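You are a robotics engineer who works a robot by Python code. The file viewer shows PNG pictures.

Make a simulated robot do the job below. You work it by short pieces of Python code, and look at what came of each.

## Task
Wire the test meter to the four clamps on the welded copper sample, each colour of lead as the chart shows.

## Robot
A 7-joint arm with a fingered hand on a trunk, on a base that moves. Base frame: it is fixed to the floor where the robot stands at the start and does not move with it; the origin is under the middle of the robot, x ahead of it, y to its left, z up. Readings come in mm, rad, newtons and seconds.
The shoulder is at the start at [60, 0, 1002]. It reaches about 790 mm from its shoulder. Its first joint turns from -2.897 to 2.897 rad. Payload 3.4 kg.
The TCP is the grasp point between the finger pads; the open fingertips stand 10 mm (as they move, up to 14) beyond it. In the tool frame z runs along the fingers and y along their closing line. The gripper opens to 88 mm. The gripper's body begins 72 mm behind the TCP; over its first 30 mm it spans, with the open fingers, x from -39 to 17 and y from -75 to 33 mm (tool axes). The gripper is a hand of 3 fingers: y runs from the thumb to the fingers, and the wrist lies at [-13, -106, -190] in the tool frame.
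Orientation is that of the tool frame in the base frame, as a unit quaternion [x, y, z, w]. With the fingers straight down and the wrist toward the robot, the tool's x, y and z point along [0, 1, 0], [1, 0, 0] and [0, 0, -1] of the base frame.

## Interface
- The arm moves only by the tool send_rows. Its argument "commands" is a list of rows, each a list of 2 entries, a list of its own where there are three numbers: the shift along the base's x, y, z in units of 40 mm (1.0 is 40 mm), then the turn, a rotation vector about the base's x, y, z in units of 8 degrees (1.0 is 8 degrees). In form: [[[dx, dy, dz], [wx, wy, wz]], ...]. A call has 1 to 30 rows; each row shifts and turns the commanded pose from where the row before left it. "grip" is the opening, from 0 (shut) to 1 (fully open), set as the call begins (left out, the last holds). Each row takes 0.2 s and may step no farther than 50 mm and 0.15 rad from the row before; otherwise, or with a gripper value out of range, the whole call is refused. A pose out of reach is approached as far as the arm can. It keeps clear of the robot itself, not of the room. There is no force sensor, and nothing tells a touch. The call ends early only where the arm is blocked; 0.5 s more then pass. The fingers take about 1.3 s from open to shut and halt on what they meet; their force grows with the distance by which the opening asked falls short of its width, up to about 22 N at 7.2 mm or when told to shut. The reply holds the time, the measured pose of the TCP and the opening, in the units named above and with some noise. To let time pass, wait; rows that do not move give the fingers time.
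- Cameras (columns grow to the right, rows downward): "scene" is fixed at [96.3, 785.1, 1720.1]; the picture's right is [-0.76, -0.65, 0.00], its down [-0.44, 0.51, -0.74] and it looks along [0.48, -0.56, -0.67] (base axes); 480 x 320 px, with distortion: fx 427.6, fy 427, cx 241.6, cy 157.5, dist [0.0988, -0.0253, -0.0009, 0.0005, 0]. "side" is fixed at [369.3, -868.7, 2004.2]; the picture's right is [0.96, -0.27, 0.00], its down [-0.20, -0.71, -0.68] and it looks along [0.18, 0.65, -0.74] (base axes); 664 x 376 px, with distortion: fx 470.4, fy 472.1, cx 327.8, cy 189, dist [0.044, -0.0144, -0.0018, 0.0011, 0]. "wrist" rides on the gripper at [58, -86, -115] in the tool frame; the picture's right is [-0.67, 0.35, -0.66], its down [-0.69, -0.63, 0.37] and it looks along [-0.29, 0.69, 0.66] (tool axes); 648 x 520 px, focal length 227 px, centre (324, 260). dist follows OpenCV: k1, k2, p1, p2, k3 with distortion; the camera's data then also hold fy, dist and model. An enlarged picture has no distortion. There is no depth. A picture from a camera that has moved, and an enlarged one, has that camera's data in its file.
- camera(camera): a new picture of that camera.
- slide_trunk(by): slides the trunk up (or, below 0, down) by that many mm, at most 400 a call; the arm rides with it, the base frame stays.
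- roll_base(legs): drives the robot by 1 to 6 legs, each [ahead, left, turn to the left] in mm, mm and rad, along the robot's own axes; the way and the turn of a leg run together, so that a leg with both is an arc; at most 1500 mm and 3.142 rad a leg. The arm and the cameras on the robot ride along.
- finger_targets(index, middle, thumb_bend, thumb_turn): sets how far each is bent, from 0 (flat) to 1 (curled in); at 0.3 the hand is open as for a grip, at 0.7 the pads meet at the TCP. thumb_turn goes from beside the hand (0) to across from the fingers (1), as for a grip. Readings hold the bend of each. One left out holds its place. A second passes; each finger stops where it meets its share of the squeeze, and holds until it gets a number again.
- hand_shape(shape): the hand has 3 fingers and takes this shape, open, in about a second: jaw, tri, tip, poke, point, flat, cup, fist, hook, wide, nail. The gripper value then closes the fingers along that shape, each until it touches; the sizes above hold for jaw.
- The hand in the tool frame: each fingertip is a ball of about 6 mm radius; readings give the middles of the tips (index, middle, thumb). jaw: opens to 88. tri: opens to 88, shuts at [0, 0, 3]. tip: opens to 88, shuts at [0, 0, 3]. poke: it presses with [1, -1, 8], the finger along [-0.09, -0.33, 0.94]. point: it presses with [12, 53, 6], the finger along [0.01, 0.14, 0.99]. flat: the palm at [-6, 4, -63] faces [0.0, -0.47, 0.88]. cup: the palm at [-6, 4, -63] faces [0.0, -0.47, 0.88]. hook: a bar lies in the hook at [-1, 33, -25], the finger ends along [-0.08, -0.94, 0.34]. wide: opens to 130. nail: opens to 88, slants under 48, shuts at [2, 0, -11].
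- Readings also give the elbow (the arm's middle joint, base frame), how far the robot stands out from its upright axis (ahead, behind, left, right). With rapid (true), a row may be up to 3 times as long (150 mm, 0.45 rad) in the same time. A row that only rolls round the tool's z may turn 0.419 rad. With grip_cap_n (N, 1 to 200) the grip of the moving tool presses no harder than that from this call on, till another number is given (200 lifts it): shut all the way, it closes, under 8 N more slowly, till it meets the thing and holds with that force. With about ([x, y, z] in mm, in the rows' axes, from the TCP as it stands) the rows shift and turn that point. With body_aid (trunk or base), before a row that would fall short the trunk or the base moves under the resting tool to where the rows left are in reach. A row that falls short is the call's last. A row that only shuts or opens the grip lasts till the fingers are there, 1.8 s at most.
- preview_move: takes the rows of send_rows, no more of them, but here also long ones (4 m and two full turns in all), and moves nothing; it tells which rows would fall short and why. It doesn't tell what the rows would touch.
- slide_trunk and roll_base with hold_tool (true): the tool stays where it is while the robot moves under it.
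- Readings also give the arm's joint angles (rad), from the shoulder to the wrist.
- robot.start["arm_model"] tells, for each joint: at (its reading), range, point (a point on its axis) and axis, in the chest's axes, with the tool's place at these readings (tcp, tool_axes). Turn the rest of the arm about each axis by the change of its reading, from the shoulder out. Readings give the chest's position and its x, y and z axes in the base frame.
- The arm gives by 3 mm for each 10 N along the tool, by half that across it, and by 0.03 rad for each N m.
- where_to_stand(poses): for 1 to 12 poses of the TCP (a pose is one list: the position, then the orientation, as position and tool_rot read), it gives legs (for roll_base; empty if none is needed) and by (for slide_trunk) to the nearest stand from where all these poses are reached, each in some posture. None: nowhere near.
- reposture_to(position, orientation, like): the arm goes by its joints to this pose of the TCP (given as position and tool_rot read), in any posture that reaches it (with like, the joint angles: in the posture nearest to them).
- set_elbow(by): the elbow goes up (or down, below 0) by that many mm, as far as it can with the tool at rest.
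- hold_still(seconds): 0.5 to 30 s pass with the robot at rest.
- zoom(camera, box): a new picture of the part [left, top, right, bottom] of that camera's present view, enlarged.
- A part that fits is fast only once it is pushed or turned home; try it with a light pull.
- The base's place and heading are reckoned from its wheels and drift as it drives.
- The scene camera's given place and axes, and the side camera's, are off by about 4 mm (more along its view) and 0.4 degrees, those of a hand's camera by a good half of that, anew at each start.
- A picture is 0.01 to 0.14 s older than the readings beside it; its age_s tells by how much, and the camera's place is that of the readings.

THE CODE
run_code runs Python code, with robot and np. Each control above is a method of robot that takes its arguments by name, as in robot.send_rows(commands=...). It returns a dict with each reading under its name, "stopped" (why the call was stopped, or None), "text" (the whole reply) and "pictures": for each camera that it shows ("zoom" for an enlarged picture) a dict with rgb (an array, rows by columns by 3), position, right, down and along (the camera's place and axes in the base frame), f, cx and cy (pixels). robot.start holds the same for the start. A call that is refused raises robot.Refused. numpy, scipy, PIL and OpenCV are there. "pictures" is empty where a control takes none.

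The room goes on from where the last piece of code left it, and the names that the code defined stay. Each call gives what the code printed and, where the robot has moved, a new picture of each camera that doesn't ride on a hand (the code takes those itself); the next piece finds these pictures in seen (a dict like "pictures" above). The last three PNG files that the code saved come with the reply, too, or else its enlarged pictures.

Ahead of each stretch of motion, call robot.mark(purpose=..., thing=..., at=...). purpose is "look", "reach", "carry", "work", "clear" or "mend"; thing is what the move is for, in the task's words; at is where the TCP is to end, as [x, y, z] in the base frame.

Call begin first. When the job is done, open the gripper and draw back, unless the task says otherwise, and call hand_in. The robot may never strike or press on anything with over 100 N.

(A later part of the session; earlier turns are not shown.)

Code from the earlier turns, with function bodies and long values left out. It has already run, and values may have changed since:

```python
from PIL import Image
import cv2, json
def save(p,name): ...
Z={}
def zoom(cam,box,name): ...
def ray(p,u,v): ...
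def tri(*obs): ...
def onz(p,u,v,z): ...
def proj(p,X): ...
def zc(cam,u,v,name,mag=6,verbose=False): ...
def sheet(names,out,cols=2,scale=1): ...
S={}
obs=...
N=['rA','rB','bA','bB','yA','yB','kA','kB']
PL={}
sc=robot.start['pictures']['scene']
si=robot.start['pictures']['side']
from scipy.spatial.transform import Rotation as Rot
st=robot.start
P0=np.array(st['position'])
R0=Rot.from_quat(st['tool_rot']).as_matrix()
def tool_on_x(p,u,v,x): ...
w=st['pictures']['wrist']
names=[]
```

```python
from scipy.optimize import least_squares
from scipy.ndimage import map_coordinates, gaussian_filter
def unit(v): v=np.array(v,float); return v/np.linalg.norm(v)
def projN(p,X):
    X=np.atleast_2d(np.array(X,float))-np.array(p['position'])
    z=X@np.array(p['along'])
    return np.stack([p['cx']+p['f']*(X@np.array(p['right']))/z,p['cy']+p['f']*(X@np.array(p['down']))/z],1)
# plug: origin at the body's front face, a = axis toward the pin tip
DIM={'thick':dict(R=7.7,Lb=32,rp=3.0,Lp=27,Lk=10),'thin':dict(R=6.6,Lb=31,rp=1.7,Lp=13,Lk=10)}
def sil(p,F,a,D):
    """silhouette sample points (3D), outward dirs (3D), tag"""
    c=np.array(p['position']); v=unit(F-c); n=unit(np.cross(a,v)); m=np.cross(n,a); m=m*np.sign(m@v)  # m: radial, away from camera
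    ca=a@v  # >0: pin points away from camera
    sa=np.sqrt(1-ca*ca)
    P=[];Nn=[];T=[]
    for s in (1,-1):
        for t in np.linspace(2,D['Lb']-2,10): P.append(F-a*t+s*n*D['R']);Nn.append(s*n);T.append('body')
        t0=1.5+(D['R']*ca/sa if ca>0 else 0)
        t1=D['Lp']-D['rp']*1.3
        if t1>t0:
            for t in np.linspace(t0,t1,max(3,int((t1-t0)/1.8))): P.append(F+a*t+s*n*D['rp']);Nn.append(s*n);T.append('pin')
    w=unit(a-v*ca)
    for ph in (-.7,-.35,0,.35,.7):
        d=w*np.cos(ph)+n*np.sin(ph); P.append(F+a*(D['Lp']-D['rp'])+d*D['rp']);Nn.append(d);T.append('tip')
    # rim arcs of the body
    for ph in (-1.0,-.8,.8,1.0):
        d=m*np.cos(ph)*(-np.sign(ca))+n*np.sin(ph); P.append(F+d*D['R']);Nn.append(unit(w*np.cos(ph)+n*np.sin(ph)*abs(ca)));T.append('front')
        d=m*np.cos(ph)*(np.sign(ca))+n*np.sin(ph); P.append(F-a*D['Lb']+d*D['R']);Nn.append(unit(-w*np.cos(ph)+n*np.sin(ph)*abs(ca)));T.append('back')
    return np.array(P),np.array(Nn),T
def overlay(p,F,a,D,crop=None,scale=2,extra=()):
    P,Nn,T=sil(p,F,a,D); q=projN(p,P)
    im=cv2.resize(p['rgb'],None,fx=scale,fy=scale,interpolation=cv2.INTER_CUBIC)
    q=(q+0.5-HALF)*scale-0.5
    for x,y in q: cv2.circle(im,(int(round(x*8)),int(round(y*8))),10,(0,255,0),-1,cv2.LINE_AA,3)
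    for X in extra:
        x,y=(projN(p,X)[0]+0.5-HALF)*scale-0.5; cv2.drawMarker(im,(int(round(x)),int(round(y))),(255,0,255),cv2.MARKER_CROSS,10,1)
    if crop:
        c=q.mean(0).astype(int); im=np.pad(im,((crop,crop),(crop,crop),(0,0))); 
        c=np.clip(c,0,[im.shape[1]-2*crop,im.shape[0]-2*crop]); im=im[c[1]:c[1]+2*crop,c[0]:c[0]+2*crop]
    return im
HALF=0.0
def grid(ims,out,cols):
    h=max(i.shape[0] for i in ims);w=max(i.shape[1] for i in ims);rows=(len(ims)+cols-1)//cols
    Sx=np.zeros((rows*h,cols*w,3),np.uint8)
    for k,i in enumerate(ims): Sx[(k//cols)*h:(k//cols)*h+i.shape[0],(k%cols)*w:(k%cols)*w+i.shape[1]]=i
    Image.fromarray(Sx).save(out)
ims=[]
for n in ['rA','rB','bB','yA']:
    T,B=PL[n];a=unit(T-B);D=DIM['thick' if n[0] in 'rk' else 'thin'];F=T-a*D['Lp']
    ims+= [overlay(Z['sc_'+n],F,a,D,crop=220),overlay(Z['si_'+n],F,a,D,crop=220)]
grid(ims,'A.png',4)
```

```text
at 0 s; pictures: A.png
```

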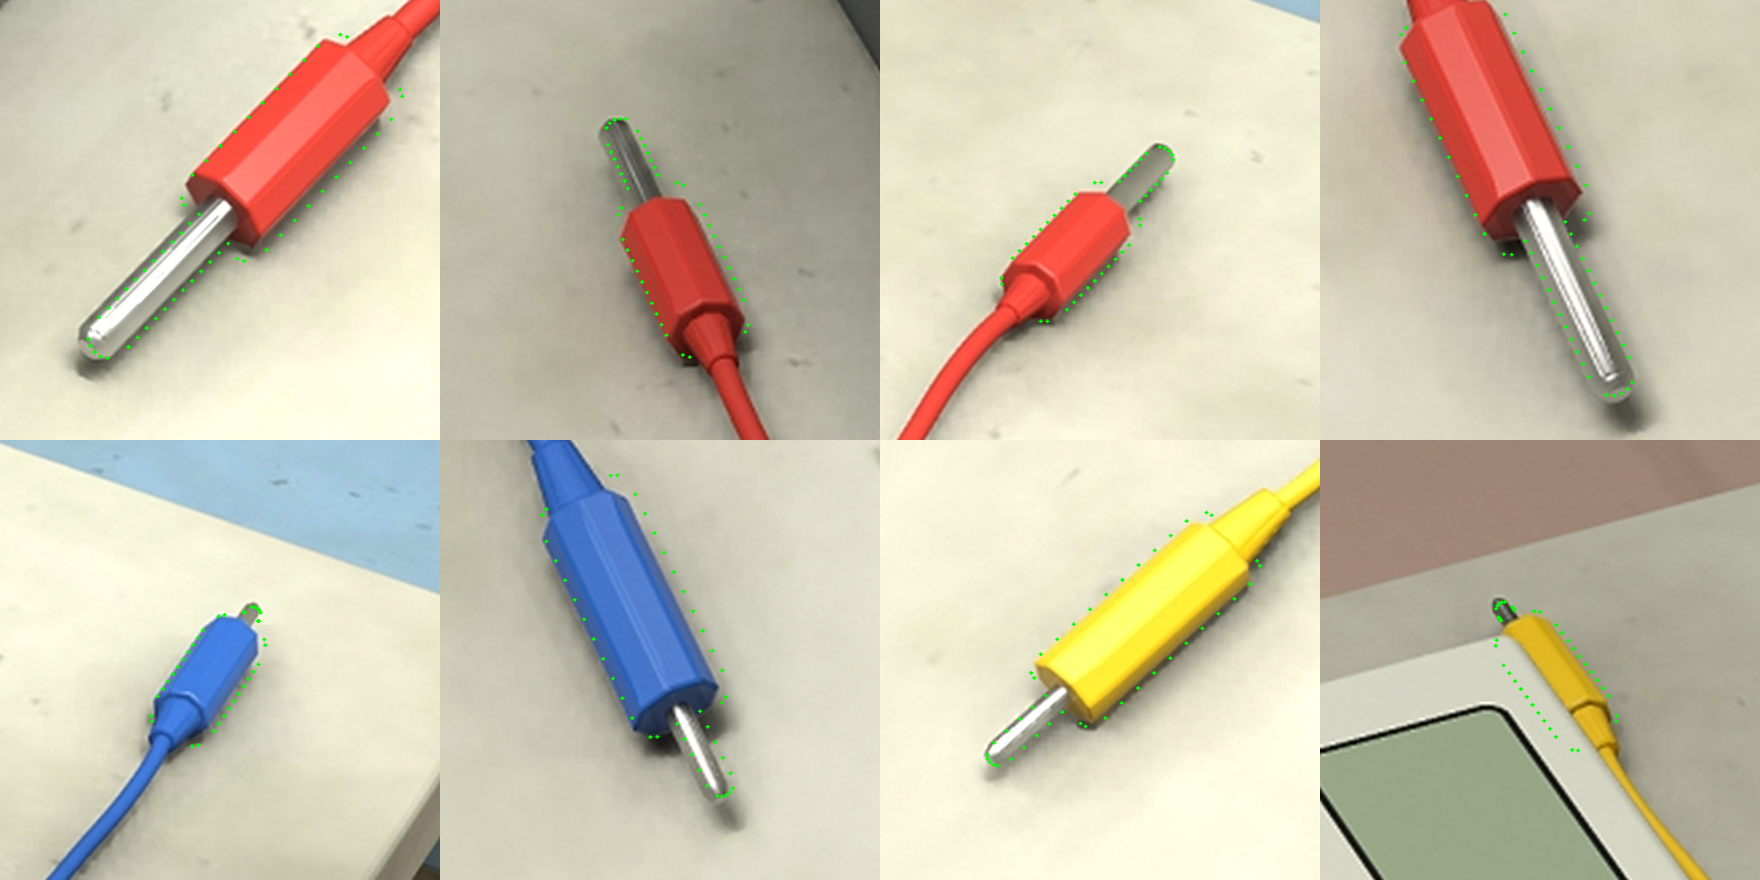

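```python
from scipy.spatial import ConvexHull
def frame(a):
    a=unit(a); ref=np.array([0,0,1.]) if abs(a[2])<.8 else np.array([1.,0,0])
    e1=unit(ref-a*(ref@a)); return a,e1,np.cross(a,e1)
def parts(D):
    # local coords: (axial, e1, e2); flats normal to e1,e2
    def ring(t,r,n,off=0): 
        ph=off+np.arange(n)*2*np.pi/n; return np.stack([np.full(n,t),r*np.cos(ph),r*np.sin(ph)],1)
    Rc=D['R']/np.cos(np.pi/8)
    body=np.vstack([ring(0,Rc,8,np.pi/8),ring(-D['Lb'],Rc,8,np.pi/8)])
    pin=np.vstack([ring(0,D['rp'],24),ring(D['Lp']-D['ch'],D['rp'],24),ring(D['Lp'],D['rp']*0.5,24)])
    boot=np.vstack([ring(-D['Lb'],D['rk1'],16),ring(-D['Lb']-D['Lk'],D['rk2'],16)])
    return {'body':body,'pin':pin,'boot':boot}
DIM={'thick':dict(R=7.0,Lb=31,rp=3.0,Lp=28,Lk=10,ch=2.0,rk1=4.5,rk2=2.8),'thin':dict(R=6.0,Lb=30,rp=1.6,Lp=14,Lk=10,ch=1.2,rk1=4.2,rk2=2.3)}
def samples(p,F,M,D,step=1.5):
    """M columns: a,e1,e2. returns list of (part,i,j,t), pixel pts, normals"""
    pr=parts(D); Q={k:projN(p,F+v@M.T) for k,v in pr.items()}; H={k:ConvexHull(q) for k,q in Q.items()}
    ppm=p['f']/((F-p['position'])@p['along'])
    away=M[:,0]@(F-p['position'])>0
    out=[];pts=[];nn=[]
    for k in pr:
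        vs=H[k].vertices; acc=0
        for i,j in zip(vs,np.roll(vs,-1)):
            e=Q[k][j]-Q[k][i];Ln=np.linalg.norm(e); n=np.array([e[1],-e[0]])/Ln
            if Ln>step*ppm*1.5: ts=np.linspace(0,1,int(Ln/ppm/step)+2)[1:-1]
            else:
                acc+=Ln
                if acc<0.7*ppm: continue
                acc=0;ts=[.5]
            for t in ts:
                x=Q[k][i]+t*e; ok=True
                ax=pr[k][i,0]*(1-t)+pr[k][j,0]*t
                if k=='pin' and ax<1: continue
                if k=='boot' and (ax>-D['Lb']-1 or (pr[k][i,0]==pr[k][j,0])): continue
                for k2 in pr:
                    if k2!=k and (H[k2].equations[:,:2]@x+H[k2].equations[:,2]).max()<0.6*ppm: ok=False
                if ok: out.append((k,i,j,t));pts.append(x);nn.append(n)
    return out,np.array(pts),np.array(nn),ppm
def spts(p,F,M,D,sm):
    pr=parts(D); X=np.array([pr[k][i]*(1-t)+pr[k][j]*t for k,i,j,t in sm]); return projN(p,F+X@M.T)
def chan(p,col):
    key='_ch'+col
    if key not in p:
        I=p['rgb'].astype(float); r,g,b=I[...,0],I[...,1],I[...,2]; s=r+g+b+60
        c={'r':(r-(g+b)/2)/s*3,'b':(b-r)/s*3,'y':((r+g)/2-b)/s*3,'k':-np.log(s/765)*0.7,'g':np.log(s/765)}[col]
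        p[key]=gaussian_filter(c,0.8)
    return p[key]
def edges(p,sm,pts,nn,col,rng):
    s=np.arange(-rng,rng+.01,.25); res=[];W=[]
    H,Wd=p['rgb'].shape[:2]
    for (k,*_),x,n in zip(sm,pts,nn):
        q=x[None]+s[:,None]*n[None]-HALF
        if q.min()<1 or q[:,0].max()>Wd-2 or q[:,1].max()>H-2: res.append(x);W.append(0);continue
        v=map_coordinates(chan(p,col if k!='pin' else 'g'),[q[:,1],q[:,0]],order=1)
        g=-np.gradient(v,.25) if k!='pin' else np.gradient(v,.25)*p.get('_pinsign',1)
        g2=g*np.exp(-0.5*(s/rng)**2)
        i=np.argmax(g2); lo,hi=max(i-3,0),min(i+4,len(s)); gg=np.clip(g[lo:hi],0,None)**2+1e-12
        res.append(x+n*(s[lo:hi]@gg/gg.sum())); W.append(float(np.clip(g[i]/0.08,0,1)) if 0<i<len(s)-1 else 0)
    return np.array(res),np.array(W)
def fitplug(pics,F,M,col,D=None,rngs=(2.0,1.2,0.8,0.6),free=(),mask=None,prior=None,pinw=0.6):
    D=dict(D or DIM['thick' if col in 'rk' else 'thin']); F=np.array(F,float); M=np.array(M)
    F00,M00=F.copy(),M.copy()
    for rg in rngs:
        data=[]
        for p in pics:
            sm,pts,nn,ppm=samples(p,F,M,D); e,w=edges(p,sm,pts,nn,col,max(rg*ppm,2))
            w=w*np.array([pinw if s[0]=='pin' else (1 if s[0]=='body' else .4) for s in sm])
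            if mask is not None:
                pr=parts(D); X=F+np.array([pr[k][i]*(1-t)+pr[k][j]*t for k,i,j,t in sm])@M.T
                w=w*mask(p,X)
            data.append((p,sm,nn,e,w,ppm))
        def un(x):
            D2=dict(D)
            for k,v in zip(free,x[6:]): D2[k]=D[k]+v
            return F+x[:3],M@Rot.from_rotvec(x[3:6]/20).as_matrix(),D2
        def f(x):
            F2,M2,D2=un(x)
            rr=[w*((spts(p,F2,M2,D2,sm)-e)*nn).sum(1)/ppm for p,sm,nn,e,w,ppm in data]
            rr.append(x*0.02)
            return np.concatenate(rr)
        so=least_squares(f,np.zeros(6+len(free)),loss='cauchy',f_scale=0.15)
        F,M,D=un(so.x)
    return F,M,D,float(np.sqrt(np.mean(so.fun**2))),data
def overlay(p,F,M,D,crop=None,scale=2,extra=(),mask=None):
    sm,q,nn,ppm=samples(p,F,M,D)
    im=cv2.resize(p['rgb'],None,fx=scale,fy=scale,interpolation=cv2.INTER_CUBIC)
    q=(q+0.5-HALF)*scale-0.5
    vis=np.ones(len(q))
    if mask is not None:
        pr=parts(D); vis=mask(p,F+np.array([pr[k][i]*(1-t)+pr[k][j]*t for k,i,j,t in sm])@M.T)
    for (x,y),vv in zip(q,vis): cv2.circle(im,(int(round(x*8)),int(round(y*8))),9,(0,255,0) if vv>0 else (255,140,0),-1,cv2.LINE_AA,3)
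    for X in extra:
        x,y=(projN(p,X)[0]+0.5-HALF)*scale-0.5; cv2.drawMarker(im,(int(round(x)),int(round(y))),(255,0,255),cv2.MARKER_CROSS,10,1)
    if crop:
        c=((q.max(0)+q.min(0))/2).astype(int); im=np.pad(im,((crop,crop),(crop,crop),(0,0))); 
        c=np.clip(c,0,[im.shape[1]-2*crop,im.shape[0]-2*crop]); im=im[c[1]:c[1]+2*crop,c[0]:c[0]+2*crop]
    return im
FIT={};ims=[]
for n in N:
    T,B=PL[n];a=unit(T-B);D=DIM['thick' if n[0] in 'rk' else 'thin'];F=T-a*(D['Lp']-1)
    F,M,D,rms,_=fitplug([Z['sc_'+n],Z['si_'+n]],F,np.array(frame(a)).T,n[0],free=('R','Lb','rp','Lp'))
    FIT[n]=(F,M,D); print(n,F.round(1),M[:,0].round(3),M[:,1].round(2),{k:round(D[k],2) for k in('R','Lb','rp','Lp')},round(rms,2))
    if n in('rA','bB','yB','kB'): ims+= [overlay(Z['sc_'+n],F,M,D,crop=200),overlay(Z['si_'+n],F,M,D,crop=200)]
grid(ims,'A.png',4)
```

```text
rA [571.1 422.8 863.8] [-0.061  0.998 -0.034] [0.71 0.07 0.7 ] {'R': np.float64(7.21), 'Lb': np.float64(31.26), 'rp': np.float64(3.87), 'Lp': np.float64(28.78)} 0.13
rB [ 628.6 -259.8  857.7] [ 0.102 -0.991 -0.081] [-0.37 -0.11  0.92] {'R': np.float64(6.65), 'Lb': np.float64(31.59), 'rp': np.float64(3.63), 'Lp': np.float64(31.91)} 0.13
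bA [421.6 348.8 858.2] [-0.119  0.989 -0.083] [0.16 0.1  0.98] {'R': np.float64(6.68), 'Lb': np.float64(30.03), 'rp': np.float64(1.12), 'Lp': np.float64(15.0)} 0.13
bB [ 526.6 -332.   852.6] [ 0.166 -0.986 -0.026] [0.31 0.03 0.95] {'R': np.float64(6.26), 'Lb': np.float64(28.81), 'rp': np.float64(0.5), 'Lp': np.float64(14.22)} 0.21
yA [791.2 621.9 863.4] [-0.124  0.992 -0.024] [-0.38 -0.02  0.92] {'R': np.float64(5.58), 'Lb': np.float64(29.24), 'rp': np.float64(1.86), 'Lp': np.float64(13.61)} 0.09
yB [891.3 -53.5 853.4] [ 0.119 -0.993 -0.003] [-0.12 -0.02  0.99] {'R': np.float64(5.49), 'Lb': np.float64(29.82), 'rp': np.float64(1.82), 'Lp': np.float64(18.74)} 0.17
kA [838.5 504.3 864. ] [-0.045  0.999 -0.01 ] [-0.07  0.01  1.  ] {'R': np.float64(6.48), 'Lb': np.float64(32.14), 'rp': np.float64(2.99), 'Lp': np.float64(29.25)} 0.1
kB [ 860.1 -184.3  855.6] [ 0.032 -0.999 -0.006] [-0.1  -0.01  0.99] {'R': np.float64(6.41), 'Lb': np.float64(31.36), 'rp': np.float64(3.45), 'Lp': np.float64(27.93)} 0.15
at 0 s; pictures: A.png
```

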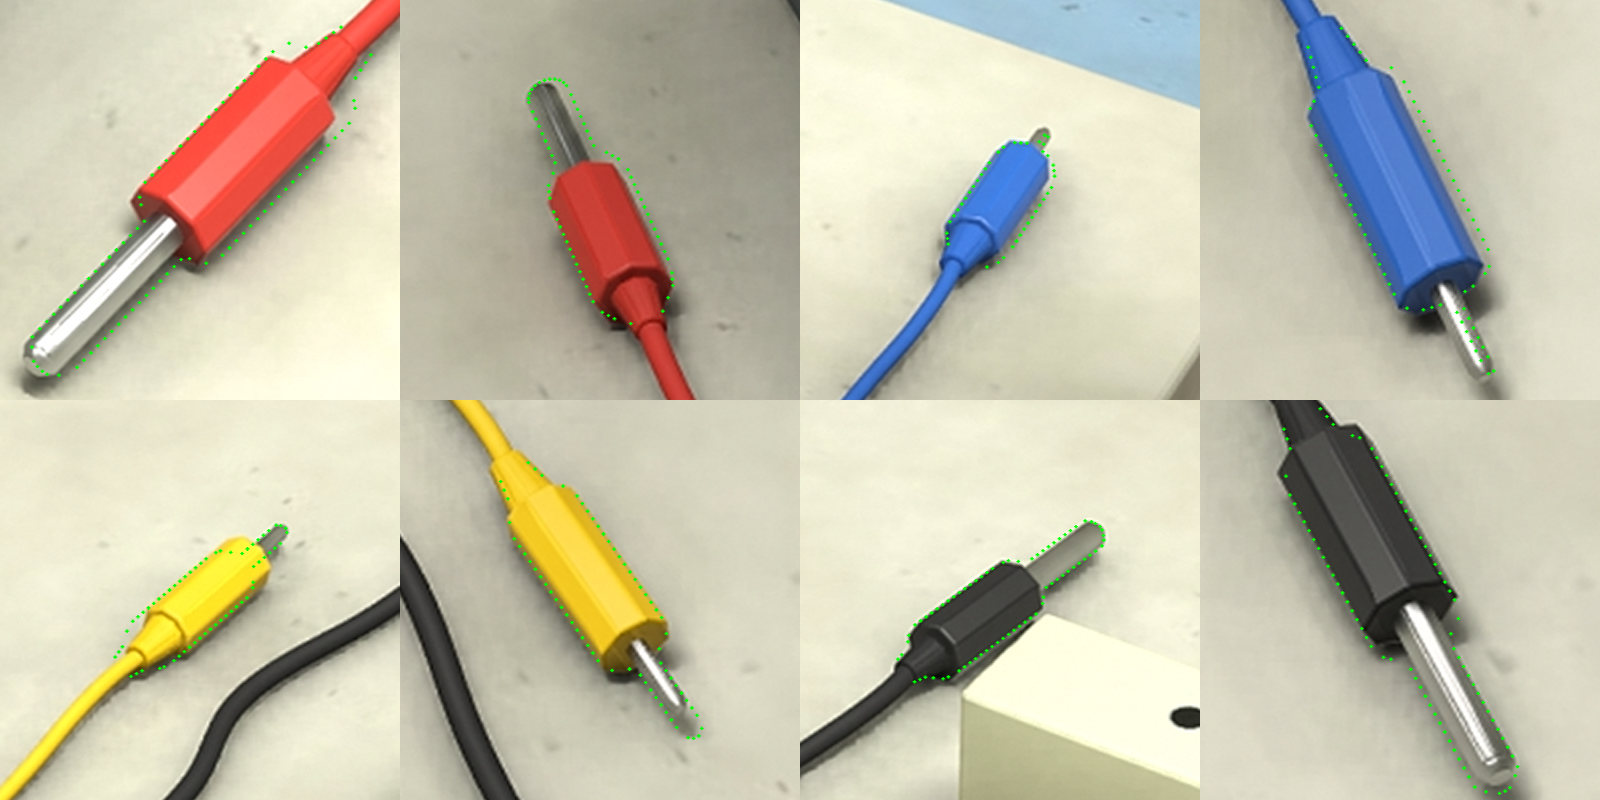

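```python
def fitplug(pics,F,M,col,D=None,rngs=(2.0,1.2,0.8,0.6),free=(),mask=None,pinw=0.6,offw=None,pw=(0.02,)*6):
    D=dict(D or DIM['thick' if col in 'rk' else 'thin']); F=np.array(F,float); M=np.array(M)
    pics=[dict(p) for p in pics]; tot=np.zeros((len(pics),2)); F00,M00=F.copy(),M.copy(); pw=np.array(pw)
    for rg in rngs:
        data=[]
        for p in pics:
            sm,pts,nn,ppm=samples(p,F,M,D); e,w=edges(p,sm,pts,nn,col,max(rg*ppm,2))
            w=w*np.array([pinw if s[0]=='pin' else (1 if s[0]=='body' else .4) for s in sm])
            if mask is not None:
                pr=parts(D); X=F+np.array([pr[k][i]*(1-t)+pr[k][j]*t for k,i,j,t in sm])@M.T
                w=w*mask(p,X)
            data.append((p,sm,nn,e,w,ppm))
        nf=len(free)
        def un(x):
            D2=dict(D)
            for k,v in zip(free,x[6:6+nf]): D2[k]=D[k]+v
            return F+x[:3],M@Rot.from_rotvec(x[3:6]/20).as_matrix(),D2,(x[6+nf:].reshape(-1,2) if offw is not None else np.zeros((len(pics),2)))
        def f(x):
            F2,M2,D2,of=un(x)
            rr=[w*((spts(p,F2,M2,D2,sm)+o*ppm-e)*nn).sum(1)/ppm for (p,sm,nn,e,w,ppm),o in zip(data,of)]
            r=np.concatenate(rr); r=np.sign(r)*0.2*np.sqrt(np.log1p((r/0.2)**2))
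            ex=[r,(F2-F00)*pw[:3],Rot.from_matrix(M00.T@M2).as_rotvec()*20*pw[3:],x[6:6+nf]*0.05]
            if offw is not None: ex.append(((of+tot)*np.array(offw).reshape(-1,1)).ravel())
            return np.concatenate(ex)
        so=least_squares(f,np.zeros(6+nf+(2*len(pics) if offw is not None else 0)))
        F,M,D,of=un(so.x); tot+=of
        for (p,sm,nn,e,w,ppm),o in zip(data,of): p['cx']+=o[0]*ppm;p['cy']+=o[1]*ppm
    return F,M,D,float(np.sqrt(np.mean(so.fun**2))),pics,tot
DIM['thick'].update(R=6.5,Lb=31.5,Lp=29);DIM['thin'].update(R=5.6,Lb=29.5,Lp=14,rp=1.7)
FIT={};ims=[]
for n in N:
    T,B=PL[n];a=unit((T-B)*[1,1,0]);D=DIM['thick' if n[0] in 'rk' else 'thin'];F=B+a*(D['Lb']+D['Lk']-1)
    pics=[Z['sc_'+n],Z['si_'+n]]+([Z['w0_'+n.replace('y','k')]] if n[1]=='B' else [])
    if n[1]=='B':
        tp={'rB':(389,838-520),'bB':(1032-648,821-520),'yB':(1579-1296,714-520),'kB':(1745-1296,949-520)}[n]
        pw_=dict(pics[2]);d=np.array(tp)-projN(pw_,F+a*D['Lp'])[0];pw_['cx']+=d[0];pw_['cy']+=d[1];pics[2]=pw_
    F,M,_,_,pics,_=fitplug(pics,F,np.array(frame(a)).T,n[0],rngs=(2.5,2,1.5),offw=0.05,pw=(.02,.02,.02,5,5,5),pinw=.3)
    F,M,D,rms,pics,tot=fitplug(pics,F,M,n[0],rngs=(1,.7,.6),free=('R','Lb','rp','Lp'),offw=0.05,pw=(.02,.02,.02,1,.02,1))
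    FIT[n]=(F,M,D,pics); print(n,F.round(1),M[:,0].round(3),M[:,1].round(2),{k:round(float(D[k]),2) for k in('R','Lb','rp','Lp')},round(rms,2))
    ims+= [overlay(p,F,M,D,crop=130,scale=1.3) for p in pics]
grid(ims,'A.png',7)
```

```text
rA [577.5 416.8 854.2] [-0.082  0.997  0.013] [ 0.   -0.01  1.  ] {'R': 6.45, 'Lb': 30.35, 'rp': 3.01, 'Lp': 28.85} 0.07
rB [ 626.8 -261.   859.4] [ 0.078 -0.997  0.   ] [-0.01 -0.    1.  ] {'R': 6.49, 'Lb': 30.1, 'rp': 3.14, 'Lp': 28.72} 0.09
bA [425.1 341.8 856.3] [-0.149  0.989  0.003] [ 0. -0.  1.] {'R': 5.37, 'Lb': 30.18, 'rp': 1.71, 'Lp': 13.17} 0.13
bB [ 533.8 -340.4  845.4] [ 0.15  -0.989  0.004] [0.01 0.01 1.  ] {'R': 5.54, 'Lb': 30.04, 'rp': 1.79, 'Lp': 13.31} 0.09
yA [786.7 623.6 869.5] [-0.134  0.991 -0.002] [-0.  0.  1.] {'R': 5.71, 'Lb': 30.45, 'rp': 1.67, 'Lp': 13.61} 0.05
yB [895.3 -55.3 847.7] [ 0.126 -0.992  0.007] [-0.01  0.01  1.  ] {'R': 5.54, 'Lb': 30.43, 'rp': 1.73, 'Lp': 13.45} 0.09
kA [834.2 506.7 867. ] [-0.051  0.999  0.004] [-0. -0.  1.] {'R': 6.53, 'Lb': 31.37, 'rp': 2.87, 'Lp': 29.29} 0.07
kB [ 850.9 -176.2  868.6] [ 0.033 -0.999 -0.003] [ 0.01 -0.    1.  ] {'R': 6.51, 'Lb': 29.73, 'rp': 3.24, 'Lp': 28.88} 0.1
at 0 s; pictures: A.png
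```

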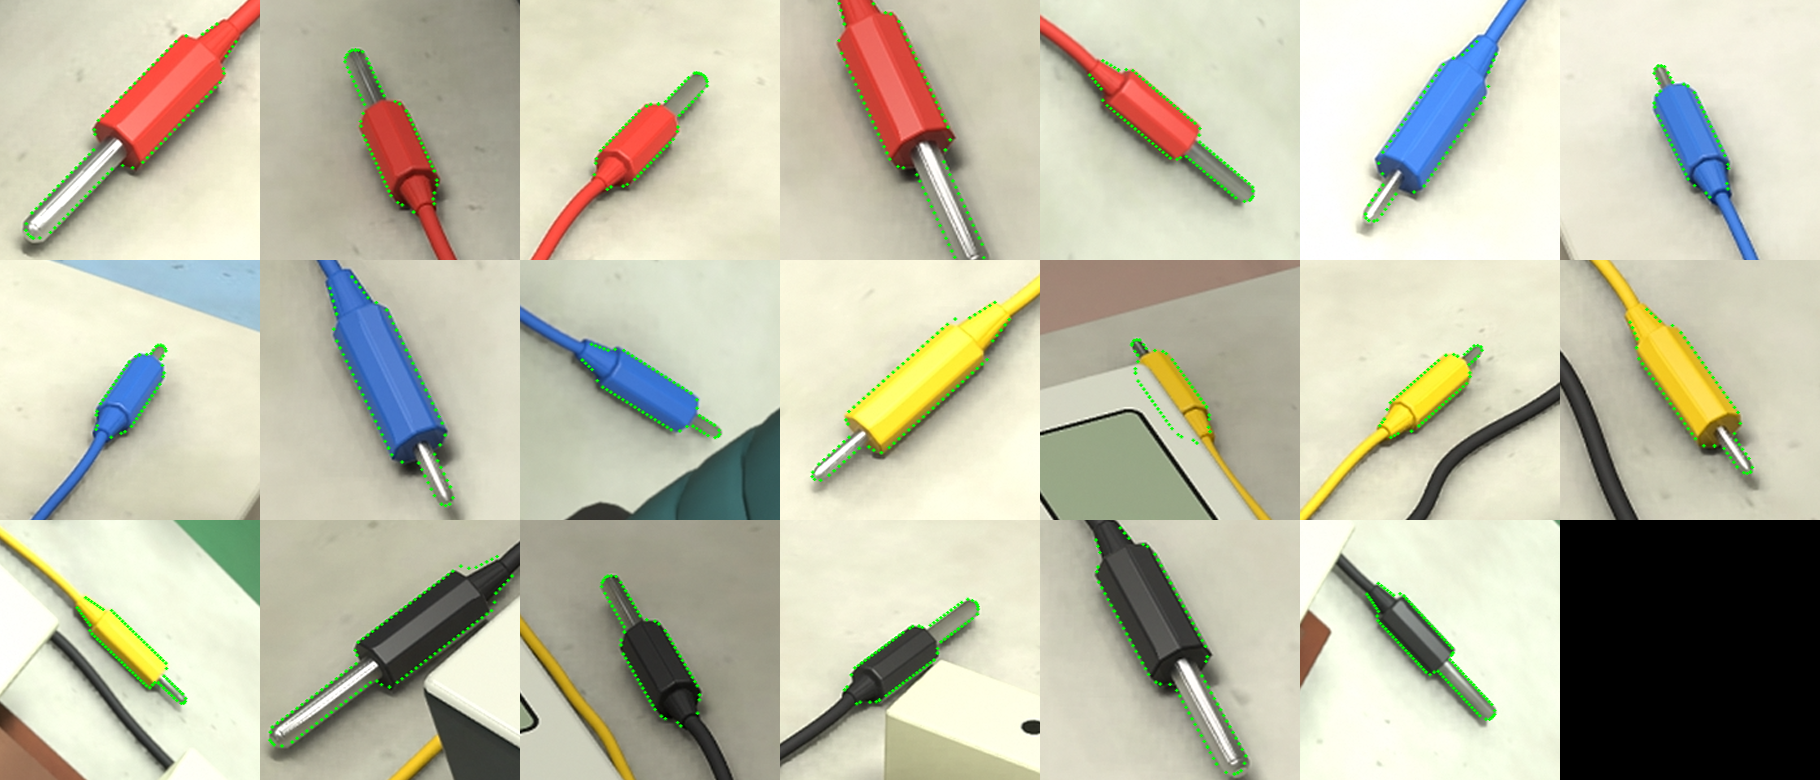

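```python
DIM['thick'].update(R=6.5,Lb=30,Lp=29,rp=3.0);DIM['thin'].update(R=5.5,Lb=30,Lp=13.5,rp=1.7)
def blob(p,u,v,r,sign=1):
    g=p['rgb'].astype(float).mean(2)*sign
    for it in range(4):
        yy,xx=np.mgrid[:g.shape[0],:g.shape[1]]; d=np.hypot(xx-u,yy-v)
        bg=np.median(g[(d>r*.85)&(d<r)]); fg=np.percentile(g[d<r*.35],30)
        w=np.clip(((bg-g)/(bg-fg)-.25)/.5,0,1)*(d<r*.85); u,v=(w*xx).sum()/w.sum(),(w*yy).sum()/w.sum()
    return np.array([u,v])+HALF,w.sum()
def disc(p,u,v,r):
    I=p['rgb'].astype(float); g=I.min(2); yy,xx=np.mgrid[:g.shape[0],:g.shape[1]]; d=np.hypot(xx-u,yy-v)
    bg=np.percentile(g[d<r],90); m=((g<bg*.6)&(d<r)).astype(np.uint8)
    cs,_=cv2.findContours(m,cv2.RETR_EXTERNAL,cv2.CHAIN_APPROX_NONE); c=max(cs,key=cv2.contourArea); (x,y),ax,_=cv2.fitEllipse(c); return np.array([x,y])+HALF,ax
OBS=[]  # (cam, pic, point name, uv, sigma mm)
zc('scene',260,116,'a3',6); zc('side',348,175,'b3',6)
for k,(a,b) in obs.items():
    for cam,(nm,u,v) in (('scene',a),('side',b)):
        p=Z[nm]
        if k=='4' and cam=='scene': p=Z['a3'];u,v=projN(p,S[k])[0]
        if k=='1' and cam=='side': p=Z['b3'];u,v=projN(p,S[k])[0]
        if k[0] in 'PC': uv,ax=disc(p,u,v,36)
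        elif k=='4' and cam=='side': uv,ax=blob(p,u,v,12)
        else: uv,ax=blob(p,u,v,12)
        ppm=p['f']/((S[k]-p['position'])@p['along'])
        print(k,cam,(uv-[u,v]).round(2),np.round(np.array(ax)/ppm if k[0] in 'PC' else 2*np.sqrt(ax/np.pi/abs(unit(S[k]-p['position'])[2]))/ppm,1))
        OBS.append((cam,p,k,uv,0.15))
for k,nm,u,v in [('1','w0_1',858-648,172),('2','w0_1',1082-648,378),('3','w0_3',1533-1296,191),('4','w0_3',1704-1296,347)]:
    uv,_=blob(Z[nm],u,v,20); OBS.append(('w0',Z[nm],k,uv,0.15))
OBS.append(('w0',Z['w0_C2'],'C2',np.array([330,194.]),0.3))
X0=dict(S)
for n,(F,M,D,pics) in FIT.items():
    C=F-M[:,0]*D['Lb']/2; X0[n]=sum(PL[n])/2
    for cam,p,po_ in zip(['scene','side','w0'],pics,[Z['sc_'+n],Z['si_'+n],Z.get('w0_'+n.replace('y','k'))]):
        OBS.append((cam,po_,n,projN(p,C)[0],0.6 if (n=='yA' and cam=='side') else 0.25))
def corr(p,c):
    q={k:v for k,v in p.items()}; B=np.array([p['right'],p['down'],p['along']]).T
    U,_,Vt=np.linalg.svd(B);B=U@Vt
    B2=B@Rot.from_rotvec(c[3:]).as_matrix(); q['position']=np.array(p['position'])+B@c[:3]; q['right'],q['down'],q['along']=B2.T
    return q
names=list(X0); cams=['scene','side','w0']
FT=[('side',Z['h1'],np.array([393,425])/1.3,[-0.2,-50.3,1]),('side',Z['h1'],np.array([684,387])/1.3,[-8.8,50,3.2]),('scene',Z['h2'],np.array([1002-863,333])/1.3,[5.1,48.9,2])]
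def unp(x):
    C={c:x[6*i:6*i+6]*[1,1,1,.001,.001,.001] for i,c in enumerate(cams)}
    X={n:X0[n]+x[18+3*i:21+3*i] for i,n in enumerate(names)}
    return C,X,x[-3:]
def fba(x):
    C,X,(zt,zm,zk)=unp(x); r=[]
    for cam,p,n,uv,sg in OBS:
        q=corr(p,C[cam]); ppm=p['f']/((X[n]-p['position'])@p['along']); r+=list((projN(q,X[n])[0]-uv)/ppm/sg)
    for cam,p,uv,t in FT:
        Xx=P0+R0@np.array(t); q=corr(p,C[cam]); ppm=p['f']/((Xx-p['position'])@p['along']); r+=list((projN(q,Xx)[0]-uv)/ppm/2.0)
    for c in cams: r+=list(C[c]/(np.array([2.5,2.5,4,.004,.004,.004]) if c!='w0' else np.array([2,2,2.5,.003,.003,.003])))
    for n in names:
        r.append((X[n][2]-(zm if n[0] in 'PC' else zk if n in '1234' else zt+(6.5 if n[0] in 'rk' else 5.5)))/0.15)
    return np.array(r)
so=least_squares(fba,np.r_[np.zeros(18+3*len(names)),852,939,913]); C,X,zz=unp(so.x)
print('z',zz,'chi',np.sqrt(np.mean(so.fun**2)))
cov=np.linalg.inv(so.jac.T@so.jac);print('sd z',np.sqrt(np.diag(cov))[-3:],np.sqrt(np.diag(cov))[18:21])
for c in cams: print(c,(C[c]*[1,1,1,1000,1000,1000]).round(1))
for n in names: print(n,X[n].round(1))
print(so.fun[:2*len(OBS)+6].round(1))
```

```text
P1 scene [-0.61  0.34] [19.5 26.6]
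P1 side [-0.91 -0.  ] [15.9 25.8]
C1 scene [-0.23  0.82] [19.  26.1]
C1 side [-0.37 -0.07] [16.2 25.8]
P2 scene [-0.28 -0.1 ] [18.4 25.7]
P2 side [-0.29  0.39] [16.4 25.7]
C2 scene [ 0.02 -0.46] [17.9 25.8]
C2 side [-0.31  0.36] [16.9 26. ]
1 scene [ 0.06 -0.24] 7.3
1 side [-0.36  0.23] 7.6
2 scene [-0.28 -0.34] 4.4
2 side [-0.29 -0.59] 4.8
3 scene [-0.35 -0.31] 4.4
3 side [-0.31 -0.55] 4.8
4 scene [0.8  0.24] 7.4
4 side [-0.67 -0.26] 7.1
z [852.13382302 935.84897477 913.5422324 ] chi 0.5018899311159214
sd z [1.62989995 1.47737768 1.50583112] [1.57826398 1.98103487 1.48542421]
scene [ 0.4  1.7 -2.3  2.7  2.6 -4.7]
side [-0.3 -4.7  4.3 -5.3  1.   1.7]
w0 [ 0.7 -0.4 -1.4  1.1  2.6  2.9]
P1 [674.7 470.5 935.9]
C1 [682.9 411.2 935.9]
P2 [691.1 351.7 935.8]
C2 [699.3 292.4 935.9]
1 [717.1 164.1 913.5]
2 [729.4  75.3 913.6]
3 [743.1 -23.5 913.5]
4 [ 755.4 -112.4  913.6]
rA [573.1 404.2 858.7]
rB [ 627.4 -252.   858.7]
bA [423.5 329.4 857.6]
bB [ 522.7 -321.2  857.6]
yA [794.1 603.6 857.6]
yB [886.4 -45.3 857.5]
kA [840.3 484.9 858.7]
kB [ 857.3 -170.7  858.7]
[ 0.1  0.1  0.1 -0.1 -0.   0.   0.   0.   0.2  0.1  0.1 -0.2  0.1  0.1
  0.1 -0.4  0.1 -0.4 -0.2  0.1  0.2  0.1  0.2  0.3  0.  -0.1  0.1 -0.1
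 -0.4  0.1 -0.1  0.3  0.  -0.3 -0.1 -0.3 -0.1  0.1  0.   0.2 -0.2  0.5
 -0.   0.4  0.3  0.3 -0.2  0.2  0.6 -0.1 -0.5  0.7 -0.6 -0.6 -0.8  0.2
  0.5 -0.3 -0.4  0.1  0.3 -0.8 -0.  -0.2 -0.3 -0.3  0.6 -1.4 -0.5 -0.3
  0.  -0.8 -0.3  0.8  0.4  0.9 -0.4  0.8  0.1 -0.7  0.5  0.9 -0.2 -1.1
  0.  -1.1  0.4  0.6]
at 0 s; pictures: 047_zoom.png, 048_zoom.png
```

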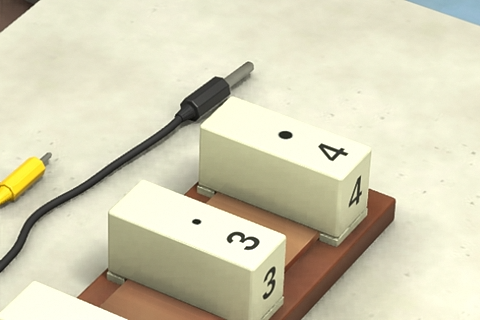

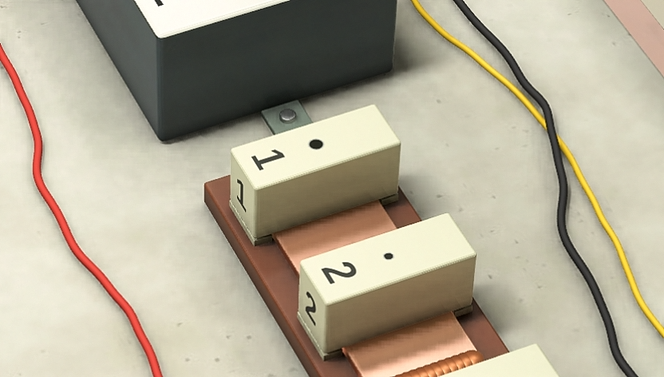

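```python
CAL={'scene':C['scene'].copy(),'side':C['side'].copy()}
W={k:v.copy() for k,v in X.items()}; ZT=zz[0]
TH=np.arctan2(W['4'][0]-W['P1'][0],W['P1'][1]-W['4'][1]); U=np.array([np.cos(TH),np.sin(TH),0]);V=np.array([-np.sin(TH),np.cos(TH),0]);UP=np.array([0,0,1.])
def uv(Xx): return np.array([Xx@U,Xx@V,Xx[2]])
def xy(u,v,z): return U*u+V*v+UP*z
print('yaw',np.degrees(TH))
for n in names: print(n,uv(W[n]).round(1))
am=robot.start['arm_model']; q0=np.array(am['at']); AX=np.array(am['axis']);AX/=np.linalg.norm(AX,axis=1)[:,None]; PT=np.array(am['point']); RNG=np.array(am['range'])
def fk(q):
    Rm=np.eye(3);t=np.zeros(3);pts=[];axs=[]
    for i in range(7):
        pts.append(Rm@PT[i]+t);axs.append(Rm@AX[i])
        Ri=Rot.from_rotvec(AX[i]*(q[i]-q0[i])).as_matrix(); t=Rm@(PT[i]-Ri@PT[i])+t; Rm=Rm@Ri
    return Rm@np.array(am['tcp'])+t,Rm@np.array(am['tool_axes']).T,np.array(pts),np.array(axs)
def ik(P,Rm,q,stand):
    bx,by,h,zc_=stand;Rb=Rot.from_euler('z',h).as_matrix();P=Rb.T@(P-[bx,by,zc_]);Rm=Rb.T@Rm;q=np.array(q)
    for it in range(60):
        p,r,pts,axs=fk(q); e=np.r_[(P-p)/300,Rot.from_matrix(Rm@r.T).as_rotvec()]
        J=np.vstack([np.cross(axs,p-pts).T/300,axs.T]); dq=J.T@np.linalg.solve(J@J.T+1e-4*np.eye(6),e); q=np.clip(q+dq*min(1,.2/(abs(dq).max()+1e-9)),RNG[:,0],RNG[:,1])
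        if np.linalg.norm(e)<1e-4:break
    return q,np.linalg.norm(e),(Rb@pts.T).T+[bx,by,zc_]
def Rpick(a,end):   # a: pin direction; B plugs: pin toward -x of the tool; A plugs: toward +x
    x=unit(np.array(a)*[1,1,0])*(1 if end=='A' else -1); z=-UP; return np.array([x,np.cross(z,x),z]).T
def Rins(az,end):
    z=U*np.cos(np.radians(az))+V*np.sin(np.radians(az)); x=UP*(-1 if end=='A' else 1); return np.array([x,np.cross(z,x),z]).T
def plan(start,wps,sm=1.6):
    """wps: (P,R,speed). returns list of poses, one per row, with rounded corners"""
    Ps=[np.array(start[0],float)];Qs=[Rot.from_matrix(start[1])];K=20
    for P,Rm,sp in wps:
        Pa,Qa=Ps[-1],Qs[-1];Qb=Rot.from_matrix(Rm); w=(Qb*Qa.inv()).as_rotvec()
        n=max(2,int(np.ceil(K*max(np.linalg.norm(P-Pa)/44,np.linalg.norm(w)/.135)/sp)))
        for t in np.arange(1,n+1)/n: Ps.append(Pa+(P-Pa)*t);Qs.append(Rot.from_rotvec(w*t)*Qa)
    q=np.array([a.as_quat() for a in Qs])
    for i in range(1,len(q)):
        if q[i]@q[i-1]<0:q[i]*=-1
    A=np.c_[np.array(Ps),q]; m=max(1,int(sm*K)); A=np.vstack([np.repeat(A[:1],m,0),A,np.repeat(A[-1:],m,0)])
    A=np.array([np.convolve(A[:,i],np.ones(m)/m,'valid') for i in range(7)]).T
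    n=int(np.ceil((len(A)-1)/K)); idx=np.linspace(0,len(A)-1,n+1)[1:]
    A=np.array([np.interp(idx,np.arange(len(A)),A[:,i]) for i in range(7)]).T
    return [(a[:3],Rot.from_quat(a[3:]).as_matrix()) for a in A]
def torows(start,poses):
    rows=[];P,Rm=start
    for P2,R2 in poses:
        rows.append([list(map(float,(P2-P)/40)),list(map(float,Rot.from_matrix(R2@Rm.T).as_rotvec()/np.radians(8)))]);P,Rm=P2,R2
    return rows
AXS={n:FIT[n][1][:,0] for n in N}
def simulate(stand,seq,q):
    Rb=Rot.from_euler('z',stand[2]).as_matrix();p,r,_,_=fk(q);cur=(Rb@p+[stand[0],stand[1],stand[3]],Rb@r)
    for nm,P,Rm in seq:
        worst=0;mj=9
        for P2,R2 in plan(cur,[(P,Rm,1)],sm=.1):
            q,e,pts=ik(P2,R2,q,stand);worst=max(worst,e);mj=min(mj,np.minimum(q-RNG[:,0],RNG[:,1]-q).min())
        cur=(P,Rm);print(nm,q.round(2),'err %.4f margin %.2f'%(worst,mj),'elbow',uv(pts[3]).round(0),'wrist',uv(pts[5]).round(0))
    return q
s1=(*xy(195,-110,0)[:2],TH,1002);s2=(*xy(205,300,0)[:2],TH,1002)
seq=[]
for n,k in [('rB','1'),('yB','2'),('bB','3'),('kB','4')]: seq+=[(n,W[n]+UP*5,Rpick(AXS[n],'B')),(k,W[k]+UP*20,Rins(25,'B'))]
q=simulate(s1,seq,q0)
seq=[]
for n,k in [('kA','C2'),('bA','P2'),('rA','C1'),('yA','P1')]: seq+=[(n,W[n]+UP*5,Rpick(AXS[n],'A')),(k,W[k]+UP*17,Rins(-20,'A'))]
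q=simulate(s2,seq,q)
for nm,a,b in [('tab near right',(382,122),(321,358)),('meter near left',(143,254),(292,104)),('meter near right',(214,185),(320,149)),('meter far right',(170,162),(359,138)),('chart top left',(77,70),(373,30)),('chart top right',(198,4),(449,109)),('chart bot right',(204,93),(432,181))]:
    print(nm,uv(tri((corr(sc,CAL['scene']),*a),(corr(si,CAL['side']),*b))[0]).round(0))
print('edge',uv(onz(corr(si,CAL['side']),219,121,852)),uv(onz(corr(sc,CAL['scene']),263,319,852)))
```

```text
yaw 7.882414265537987
P1 [732.8 373.5 935.9]
C1 [732.9 313.7 935.9]
P2 [732.8 253.6 935.8]
C2 [732.8 193.7 935.9]
1 [732.9  64.2 913.5]
2 [732.8 -25.5 913.6]
3 [ 732.9 -125.2  913.5]
4 [ 732.8 -215.   913.6]
rA [623.1 321.8 858.7]
rB [ 586.9 -335.7  858.7]
bA [464.7 268.2 857.6]
bB [ 473.7 -389.9  857.6]
yA [869.4 488.9 857.6]
yB [ 871.8 -166.4  857.5]
kA [898.9 365.  858.7]
kB [ 825.8 -286.6  858.7]
rB [-1.29 -0.4  -1.99  2.18  0.24  0.3  -0.98] err 0.0000 margin 0.38 elbow [ 254. -229. 1237.] wrist [ 480. -342. 1053.]
1 [-2.6  -1.47 -1.88  2.16 -0.   -1.81  0.32] err 0.0941 margin 0.00 elbow [ 495. -216. 1019.] wrist [516.  80. 921.]
yB [-2.65 -0.94 -2.51  1.15 -0.69  0.58  0.24] err 0.2706 margin 0.00 elbow [ 465. -199. 1134.] wrist [ 766. -178. 1052.]
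2 [-2.62 -0.8  -2.26  2.34  0.32 -1.57  0.95] err 0.1069 margin 0.00 elbow [ 445. -189. 1167.] wrist [516. -10. 921.]
bB [-1.38 -0.19 -2.57  2.22 -2.3  -0.7   1.29] err 0.2422 margin 0.00 elbow [ 260. -189. 1253.] wrist [ 368. -404. 1052.]
3 [-2.09 -0.91 -2.14  2.41 -0.05 -1.4   0.85] err 0.0001 margin 0.00 elbow [ 389. -283. 1148.] wrist [ 516. -110.  921.]
kB [-2.24 -0.96 -2.25  1.29 -0.88  0.59  0.21] err 0.0001 margin 0.17 elbow [ 418. -270. 1133.] wrist [ 719. -288. 1054.]
4 [-1.7  -1.06 -2.05  2.35 -0.34 -1.11  0.78] err 0.0000 margin 0.21 elbow [ 316. -340. 1115.] wrist [ 516. -199.  921.]
kA [-2.85 -1.07 -2.3   1.02  1.97 -0.78 -2.41] err 0.0325 margin 0.00 elbow [ 503.  256. 1106.] wrist [ 792.  362. 1053.]
C2 [-2.06 -0.44 -2.55  2.33 -0.93 -1.11 -1.38] err 0.0001 margin 0.01 elbow [ 347.  187. 1225.] wrist [518. 159. 966.]
bA [-2.86  1.84 -1.51  2.57 -1.37 -1.28  2.69] err 1.6415 margin 0.00 elbow [ 35. 402. 930.] wrist [316. 527. 984.]
P2 [-2.17 -0.4  -2.47  2.43 -0.7  -1.12 -1.52] err 1.8252 margin 0.00 elbow [ 355.  207. 1232.] wrist [518. 219. 966.]
rA [-1.92  0.18 -1.89  2.47  0.85  0.12 -0.68] err 0.0584 margin 0.00 elbow [ 284.  345. 1260.] wrist [ 517.  315. 1053.]
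C1 [-2.23 -0.43 -2.31  2.47 -0.45 -1.11 -1.7 ] err 0.0316 margin 0.00 elbow [ 365.  213. 1230.] wrist [518. 279. 966.]
yA [-2.86 -1.38 -1.69  1.04  1.29 -1.14 -2.22] err 0.1236 margin 0.00 elbow [ 522.  262. 1047.] wrist [ 771.  450. 1052.]
P1 [-2.13 -0.72 -1.97  2.47 -0.23 -1.08 -2.13] err 0.0000 margin 0.00 elbow [ 389.  162. 1189.] wrist [518. 339. 966.]
tab near right [ 427. -456.  844.]
meter near left [680. 415. 937.]
meter near right [679. 157. 932.]
meter far right [824. 154. 935.]
chart top left [ 920.  282. 1244.]
chart top right [ 924. -140. 1240.]
chart bot right [ 925. -136.  960.]
edge [425.85660977 534.03728558 852.        ] [404.68337984 360.44023539 852.        ]
at 0 s; pictures: none, as the robot has not moved
```

```python
zc('side',250,200,'l1',3); zc('scene',330,220,'l2',2.5)
sheet(['l1','l2'],'A.png',scale=1.3)
for q4 in (0.035,0.3,0.5,0.7,2.4,2.566):
    q=q0.copy();q[3]=q4;p,r,pts,_=fk(q);print(q4,np.linalg.norm(pts[5]-pts[1]))
print(robot.where_to_stand(poses=[list(map(float,W[n]+UP*5))+list(map(float,Rot.from_matrix(Rpick(AXS[n],'A')).as_quat())) for n in('kA','yA')]+[list(map(float,W[k]+UP*17))+list(map(float,Rot.from_matrix(Rins(-30,'A')).as_quat())) for k in('C2','P1')])['text'])
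```

```text
0.035 572.1111786376366
0.3 574.8917442012654
0.5 570.3635629861136
0.7 560.1810391792462
2.4 274.9078496475701
2.566 232.93727663304617
legs: [[375.0, 300.0, 0.0]]
by: -300.0
at 0 s; pictures: scene, side, A.png
```

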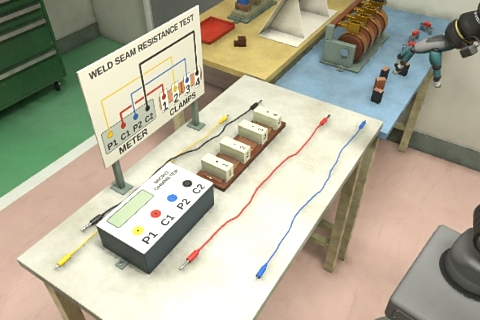

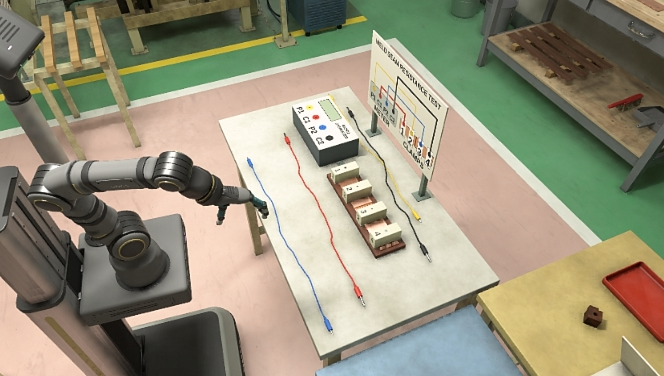

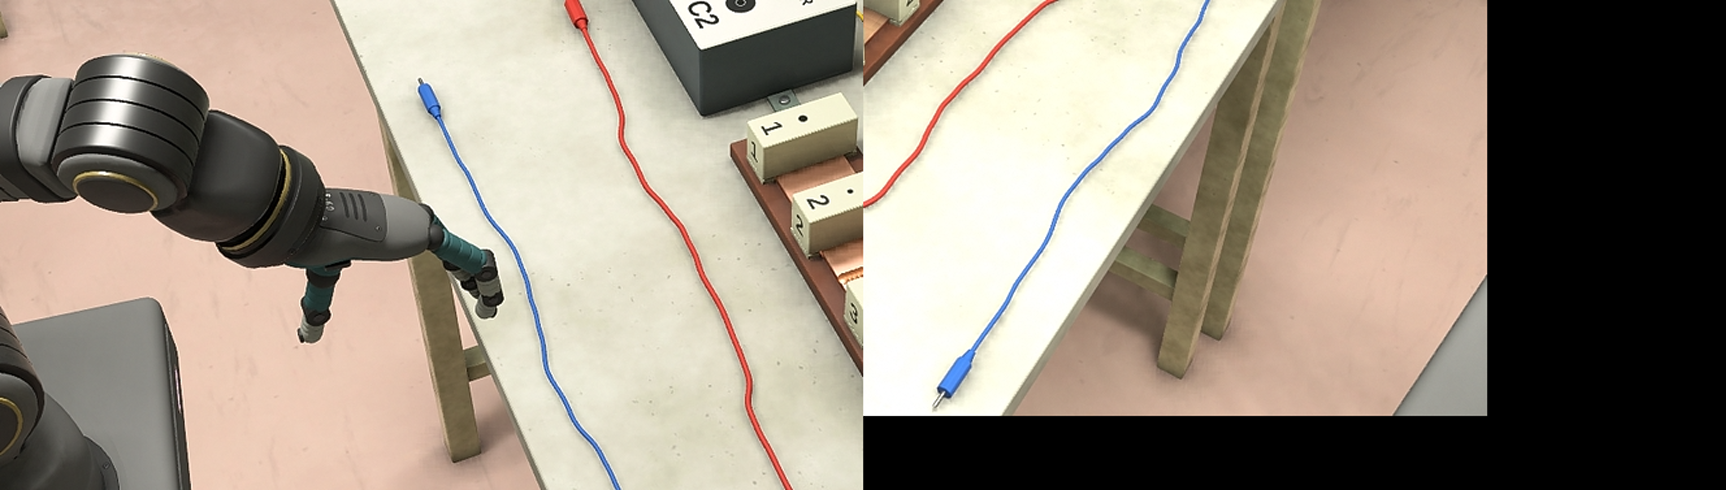

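```python
def pose(P,Rm): return list(map(float,P))+list(map(float,Rot.from_matrix(Rm).as_quat()))
def wts(*ps): return robot.where_to_stand(poses=[pose(*p) for p in ps])['text'].replace('\n',' ')
l1=corr(Z['l1'],CAL['side']);l2=corr(Z['l2'],CAL['scene'])
print('left leg',uv(onz(l1,452/1.3,462/1.3,0)),uv(onz(l1,480/1.3,456/1.3,0)),'right leg',uv(onz(l2,(1183-863)/1.3,378/1.3,0)),uv(onz(l2,(1158-863)/1.3,368/1.3,0)))
# poses as they would lie relative to the robot at a planned stand
def rel(P,Rm,stand):
    Rb=Rot.from_euler('z',stand[2]).as_matrix(); return Rb.T@(P-[stand[0],stand[1],stand[3]-1002]),Rb.T@Rm
for ub in (190,230):
    s=(*xy(ub,290,0)[:2],TH,1002)
    for nm,P,Rm in [('kA',W['kA']+UP*5,Rpick(AXS['kA'],'A')),('yA',W['yA']+UP*5,Rpick(AXS['yA'],'A')),('C2',W['C2']+UP*17,Rins(-30,'A')),('P1',W['P1']+UP*17,Rins(-30,'A'))]:
        print(ub,nm,wts(rel(P,Rm,s)))
```

```text
left leg [454.08480947 487.64835156   0.        ] [490.43176888 482.01378834   0.        ] right leg [ 453.31954044 -402.53390682    0.        ] [ 490.08003057 -398.22222504    0.        ]
190 kA legs: [[150.0, 0.0, 0.0]] by: 0.0
190 yA legs: [[75.0, 75.0, 0.0]] by: 0.0
190 C2 legs: [] by: 0.0
190 P1 legs: [] by: 0.0
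230 kA legs: [[75.0, 0.0, 0.0]] by: 0.0
230 yA legs: [[75.0, 0.0, 0.0]] by: 0.0
230 C2 legs: [] by: 0.0
230 P1 legs: [] by: 0.0
at 0 s; pictures: scene, side
```

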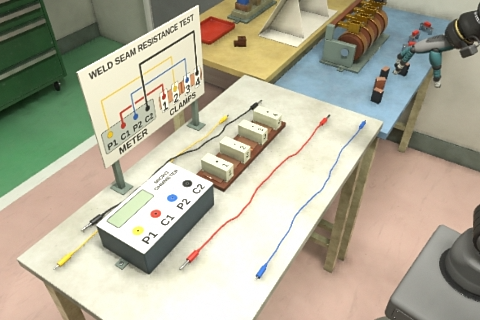

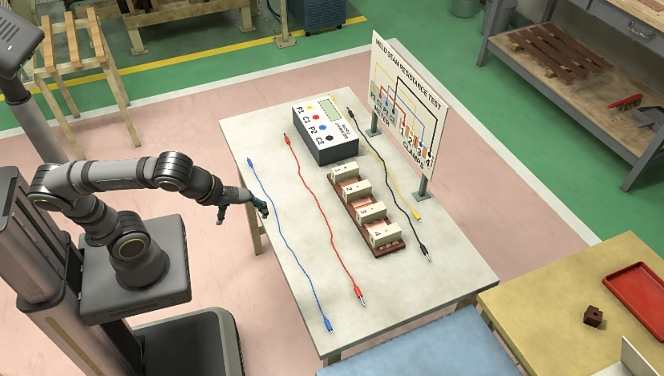

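```python
def prev(start,poses):
    rows=torows(start,poses); return robot.preview_move(commands=rows)
cur=(P0.copy(),R0.copy())
for ub,vb in ((190,290),(205,260),(225,230),(235,220)):
    s=(*xy(ub,vb,0)[:2],TH,1002)
    for nm in('kA','yA'):
        P,Rm=rel(W[nm]+UP*5,Rpick(AXS[nm],'A'),s)
        r=prev(cur,[(P+UP*150-[40,0,0],Rm),(P+UP*60,Rm),(P,Rm)])
        print(ub,vb,nm,r['text'])
```

```text
190 290 kA every row is in reach
fingertips at the last pose, as now bent (base frame): [[759.0, 74.0, 862.0], [759.0, 60.0, 861.0], [660.0, 78.0, 863.0]]
190 290 yA every row is in reach
fingertips at the last pose, as now bent (base frame): [[729.0, 202.0, 861.0], [730.0, 188.0, 860.0], [630.0, 198.0, 862.0]]
205 260 kA every row is in reach
fingertips at the last pose, as now bent (base frame): [[744.0, 104.0, 862.0], [744.0, 90.0, 861.0], [645.0, 108.0, 863.0]]
205 260 yA every row is in reach
fingertips at the last pose, as now bent (base frame): [[714.0, 232.0, 861.0], [715.0, 218.0, 860.0], [615.0, 228.0, 862.0]]
225 230 kA every row is in reach
fingertips at the last pose, as now bent (base frame): [[724.0, 134.0, 862.0], [724.0, 120.0, 861.0], [625.0, 138.0, 863.0]]
225 230 yA every row is in reach
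fingertips at the last pose, as now bent (base frame): [[694.0, 262.0, 861.0], [695.0, 248.0, 860.0], [595.0, 258.0, 862.0]]
235 220 kA every row is in reach
fingertips at the last pose, as now bent (base frame): [[714.0, 144.0, 862.0], [714.0, 130.0, 861.0], [615.0, 148.0, 863.0]]
235 220 yA every row is in reach
fingertips at the last pose, as now bent (base frame): [[684.0, 272.0, 861.0], [685.0, 258.0, 860.0], [585.0, 268.0, 862.0]]
at 0 s; pictures: scene, side
```

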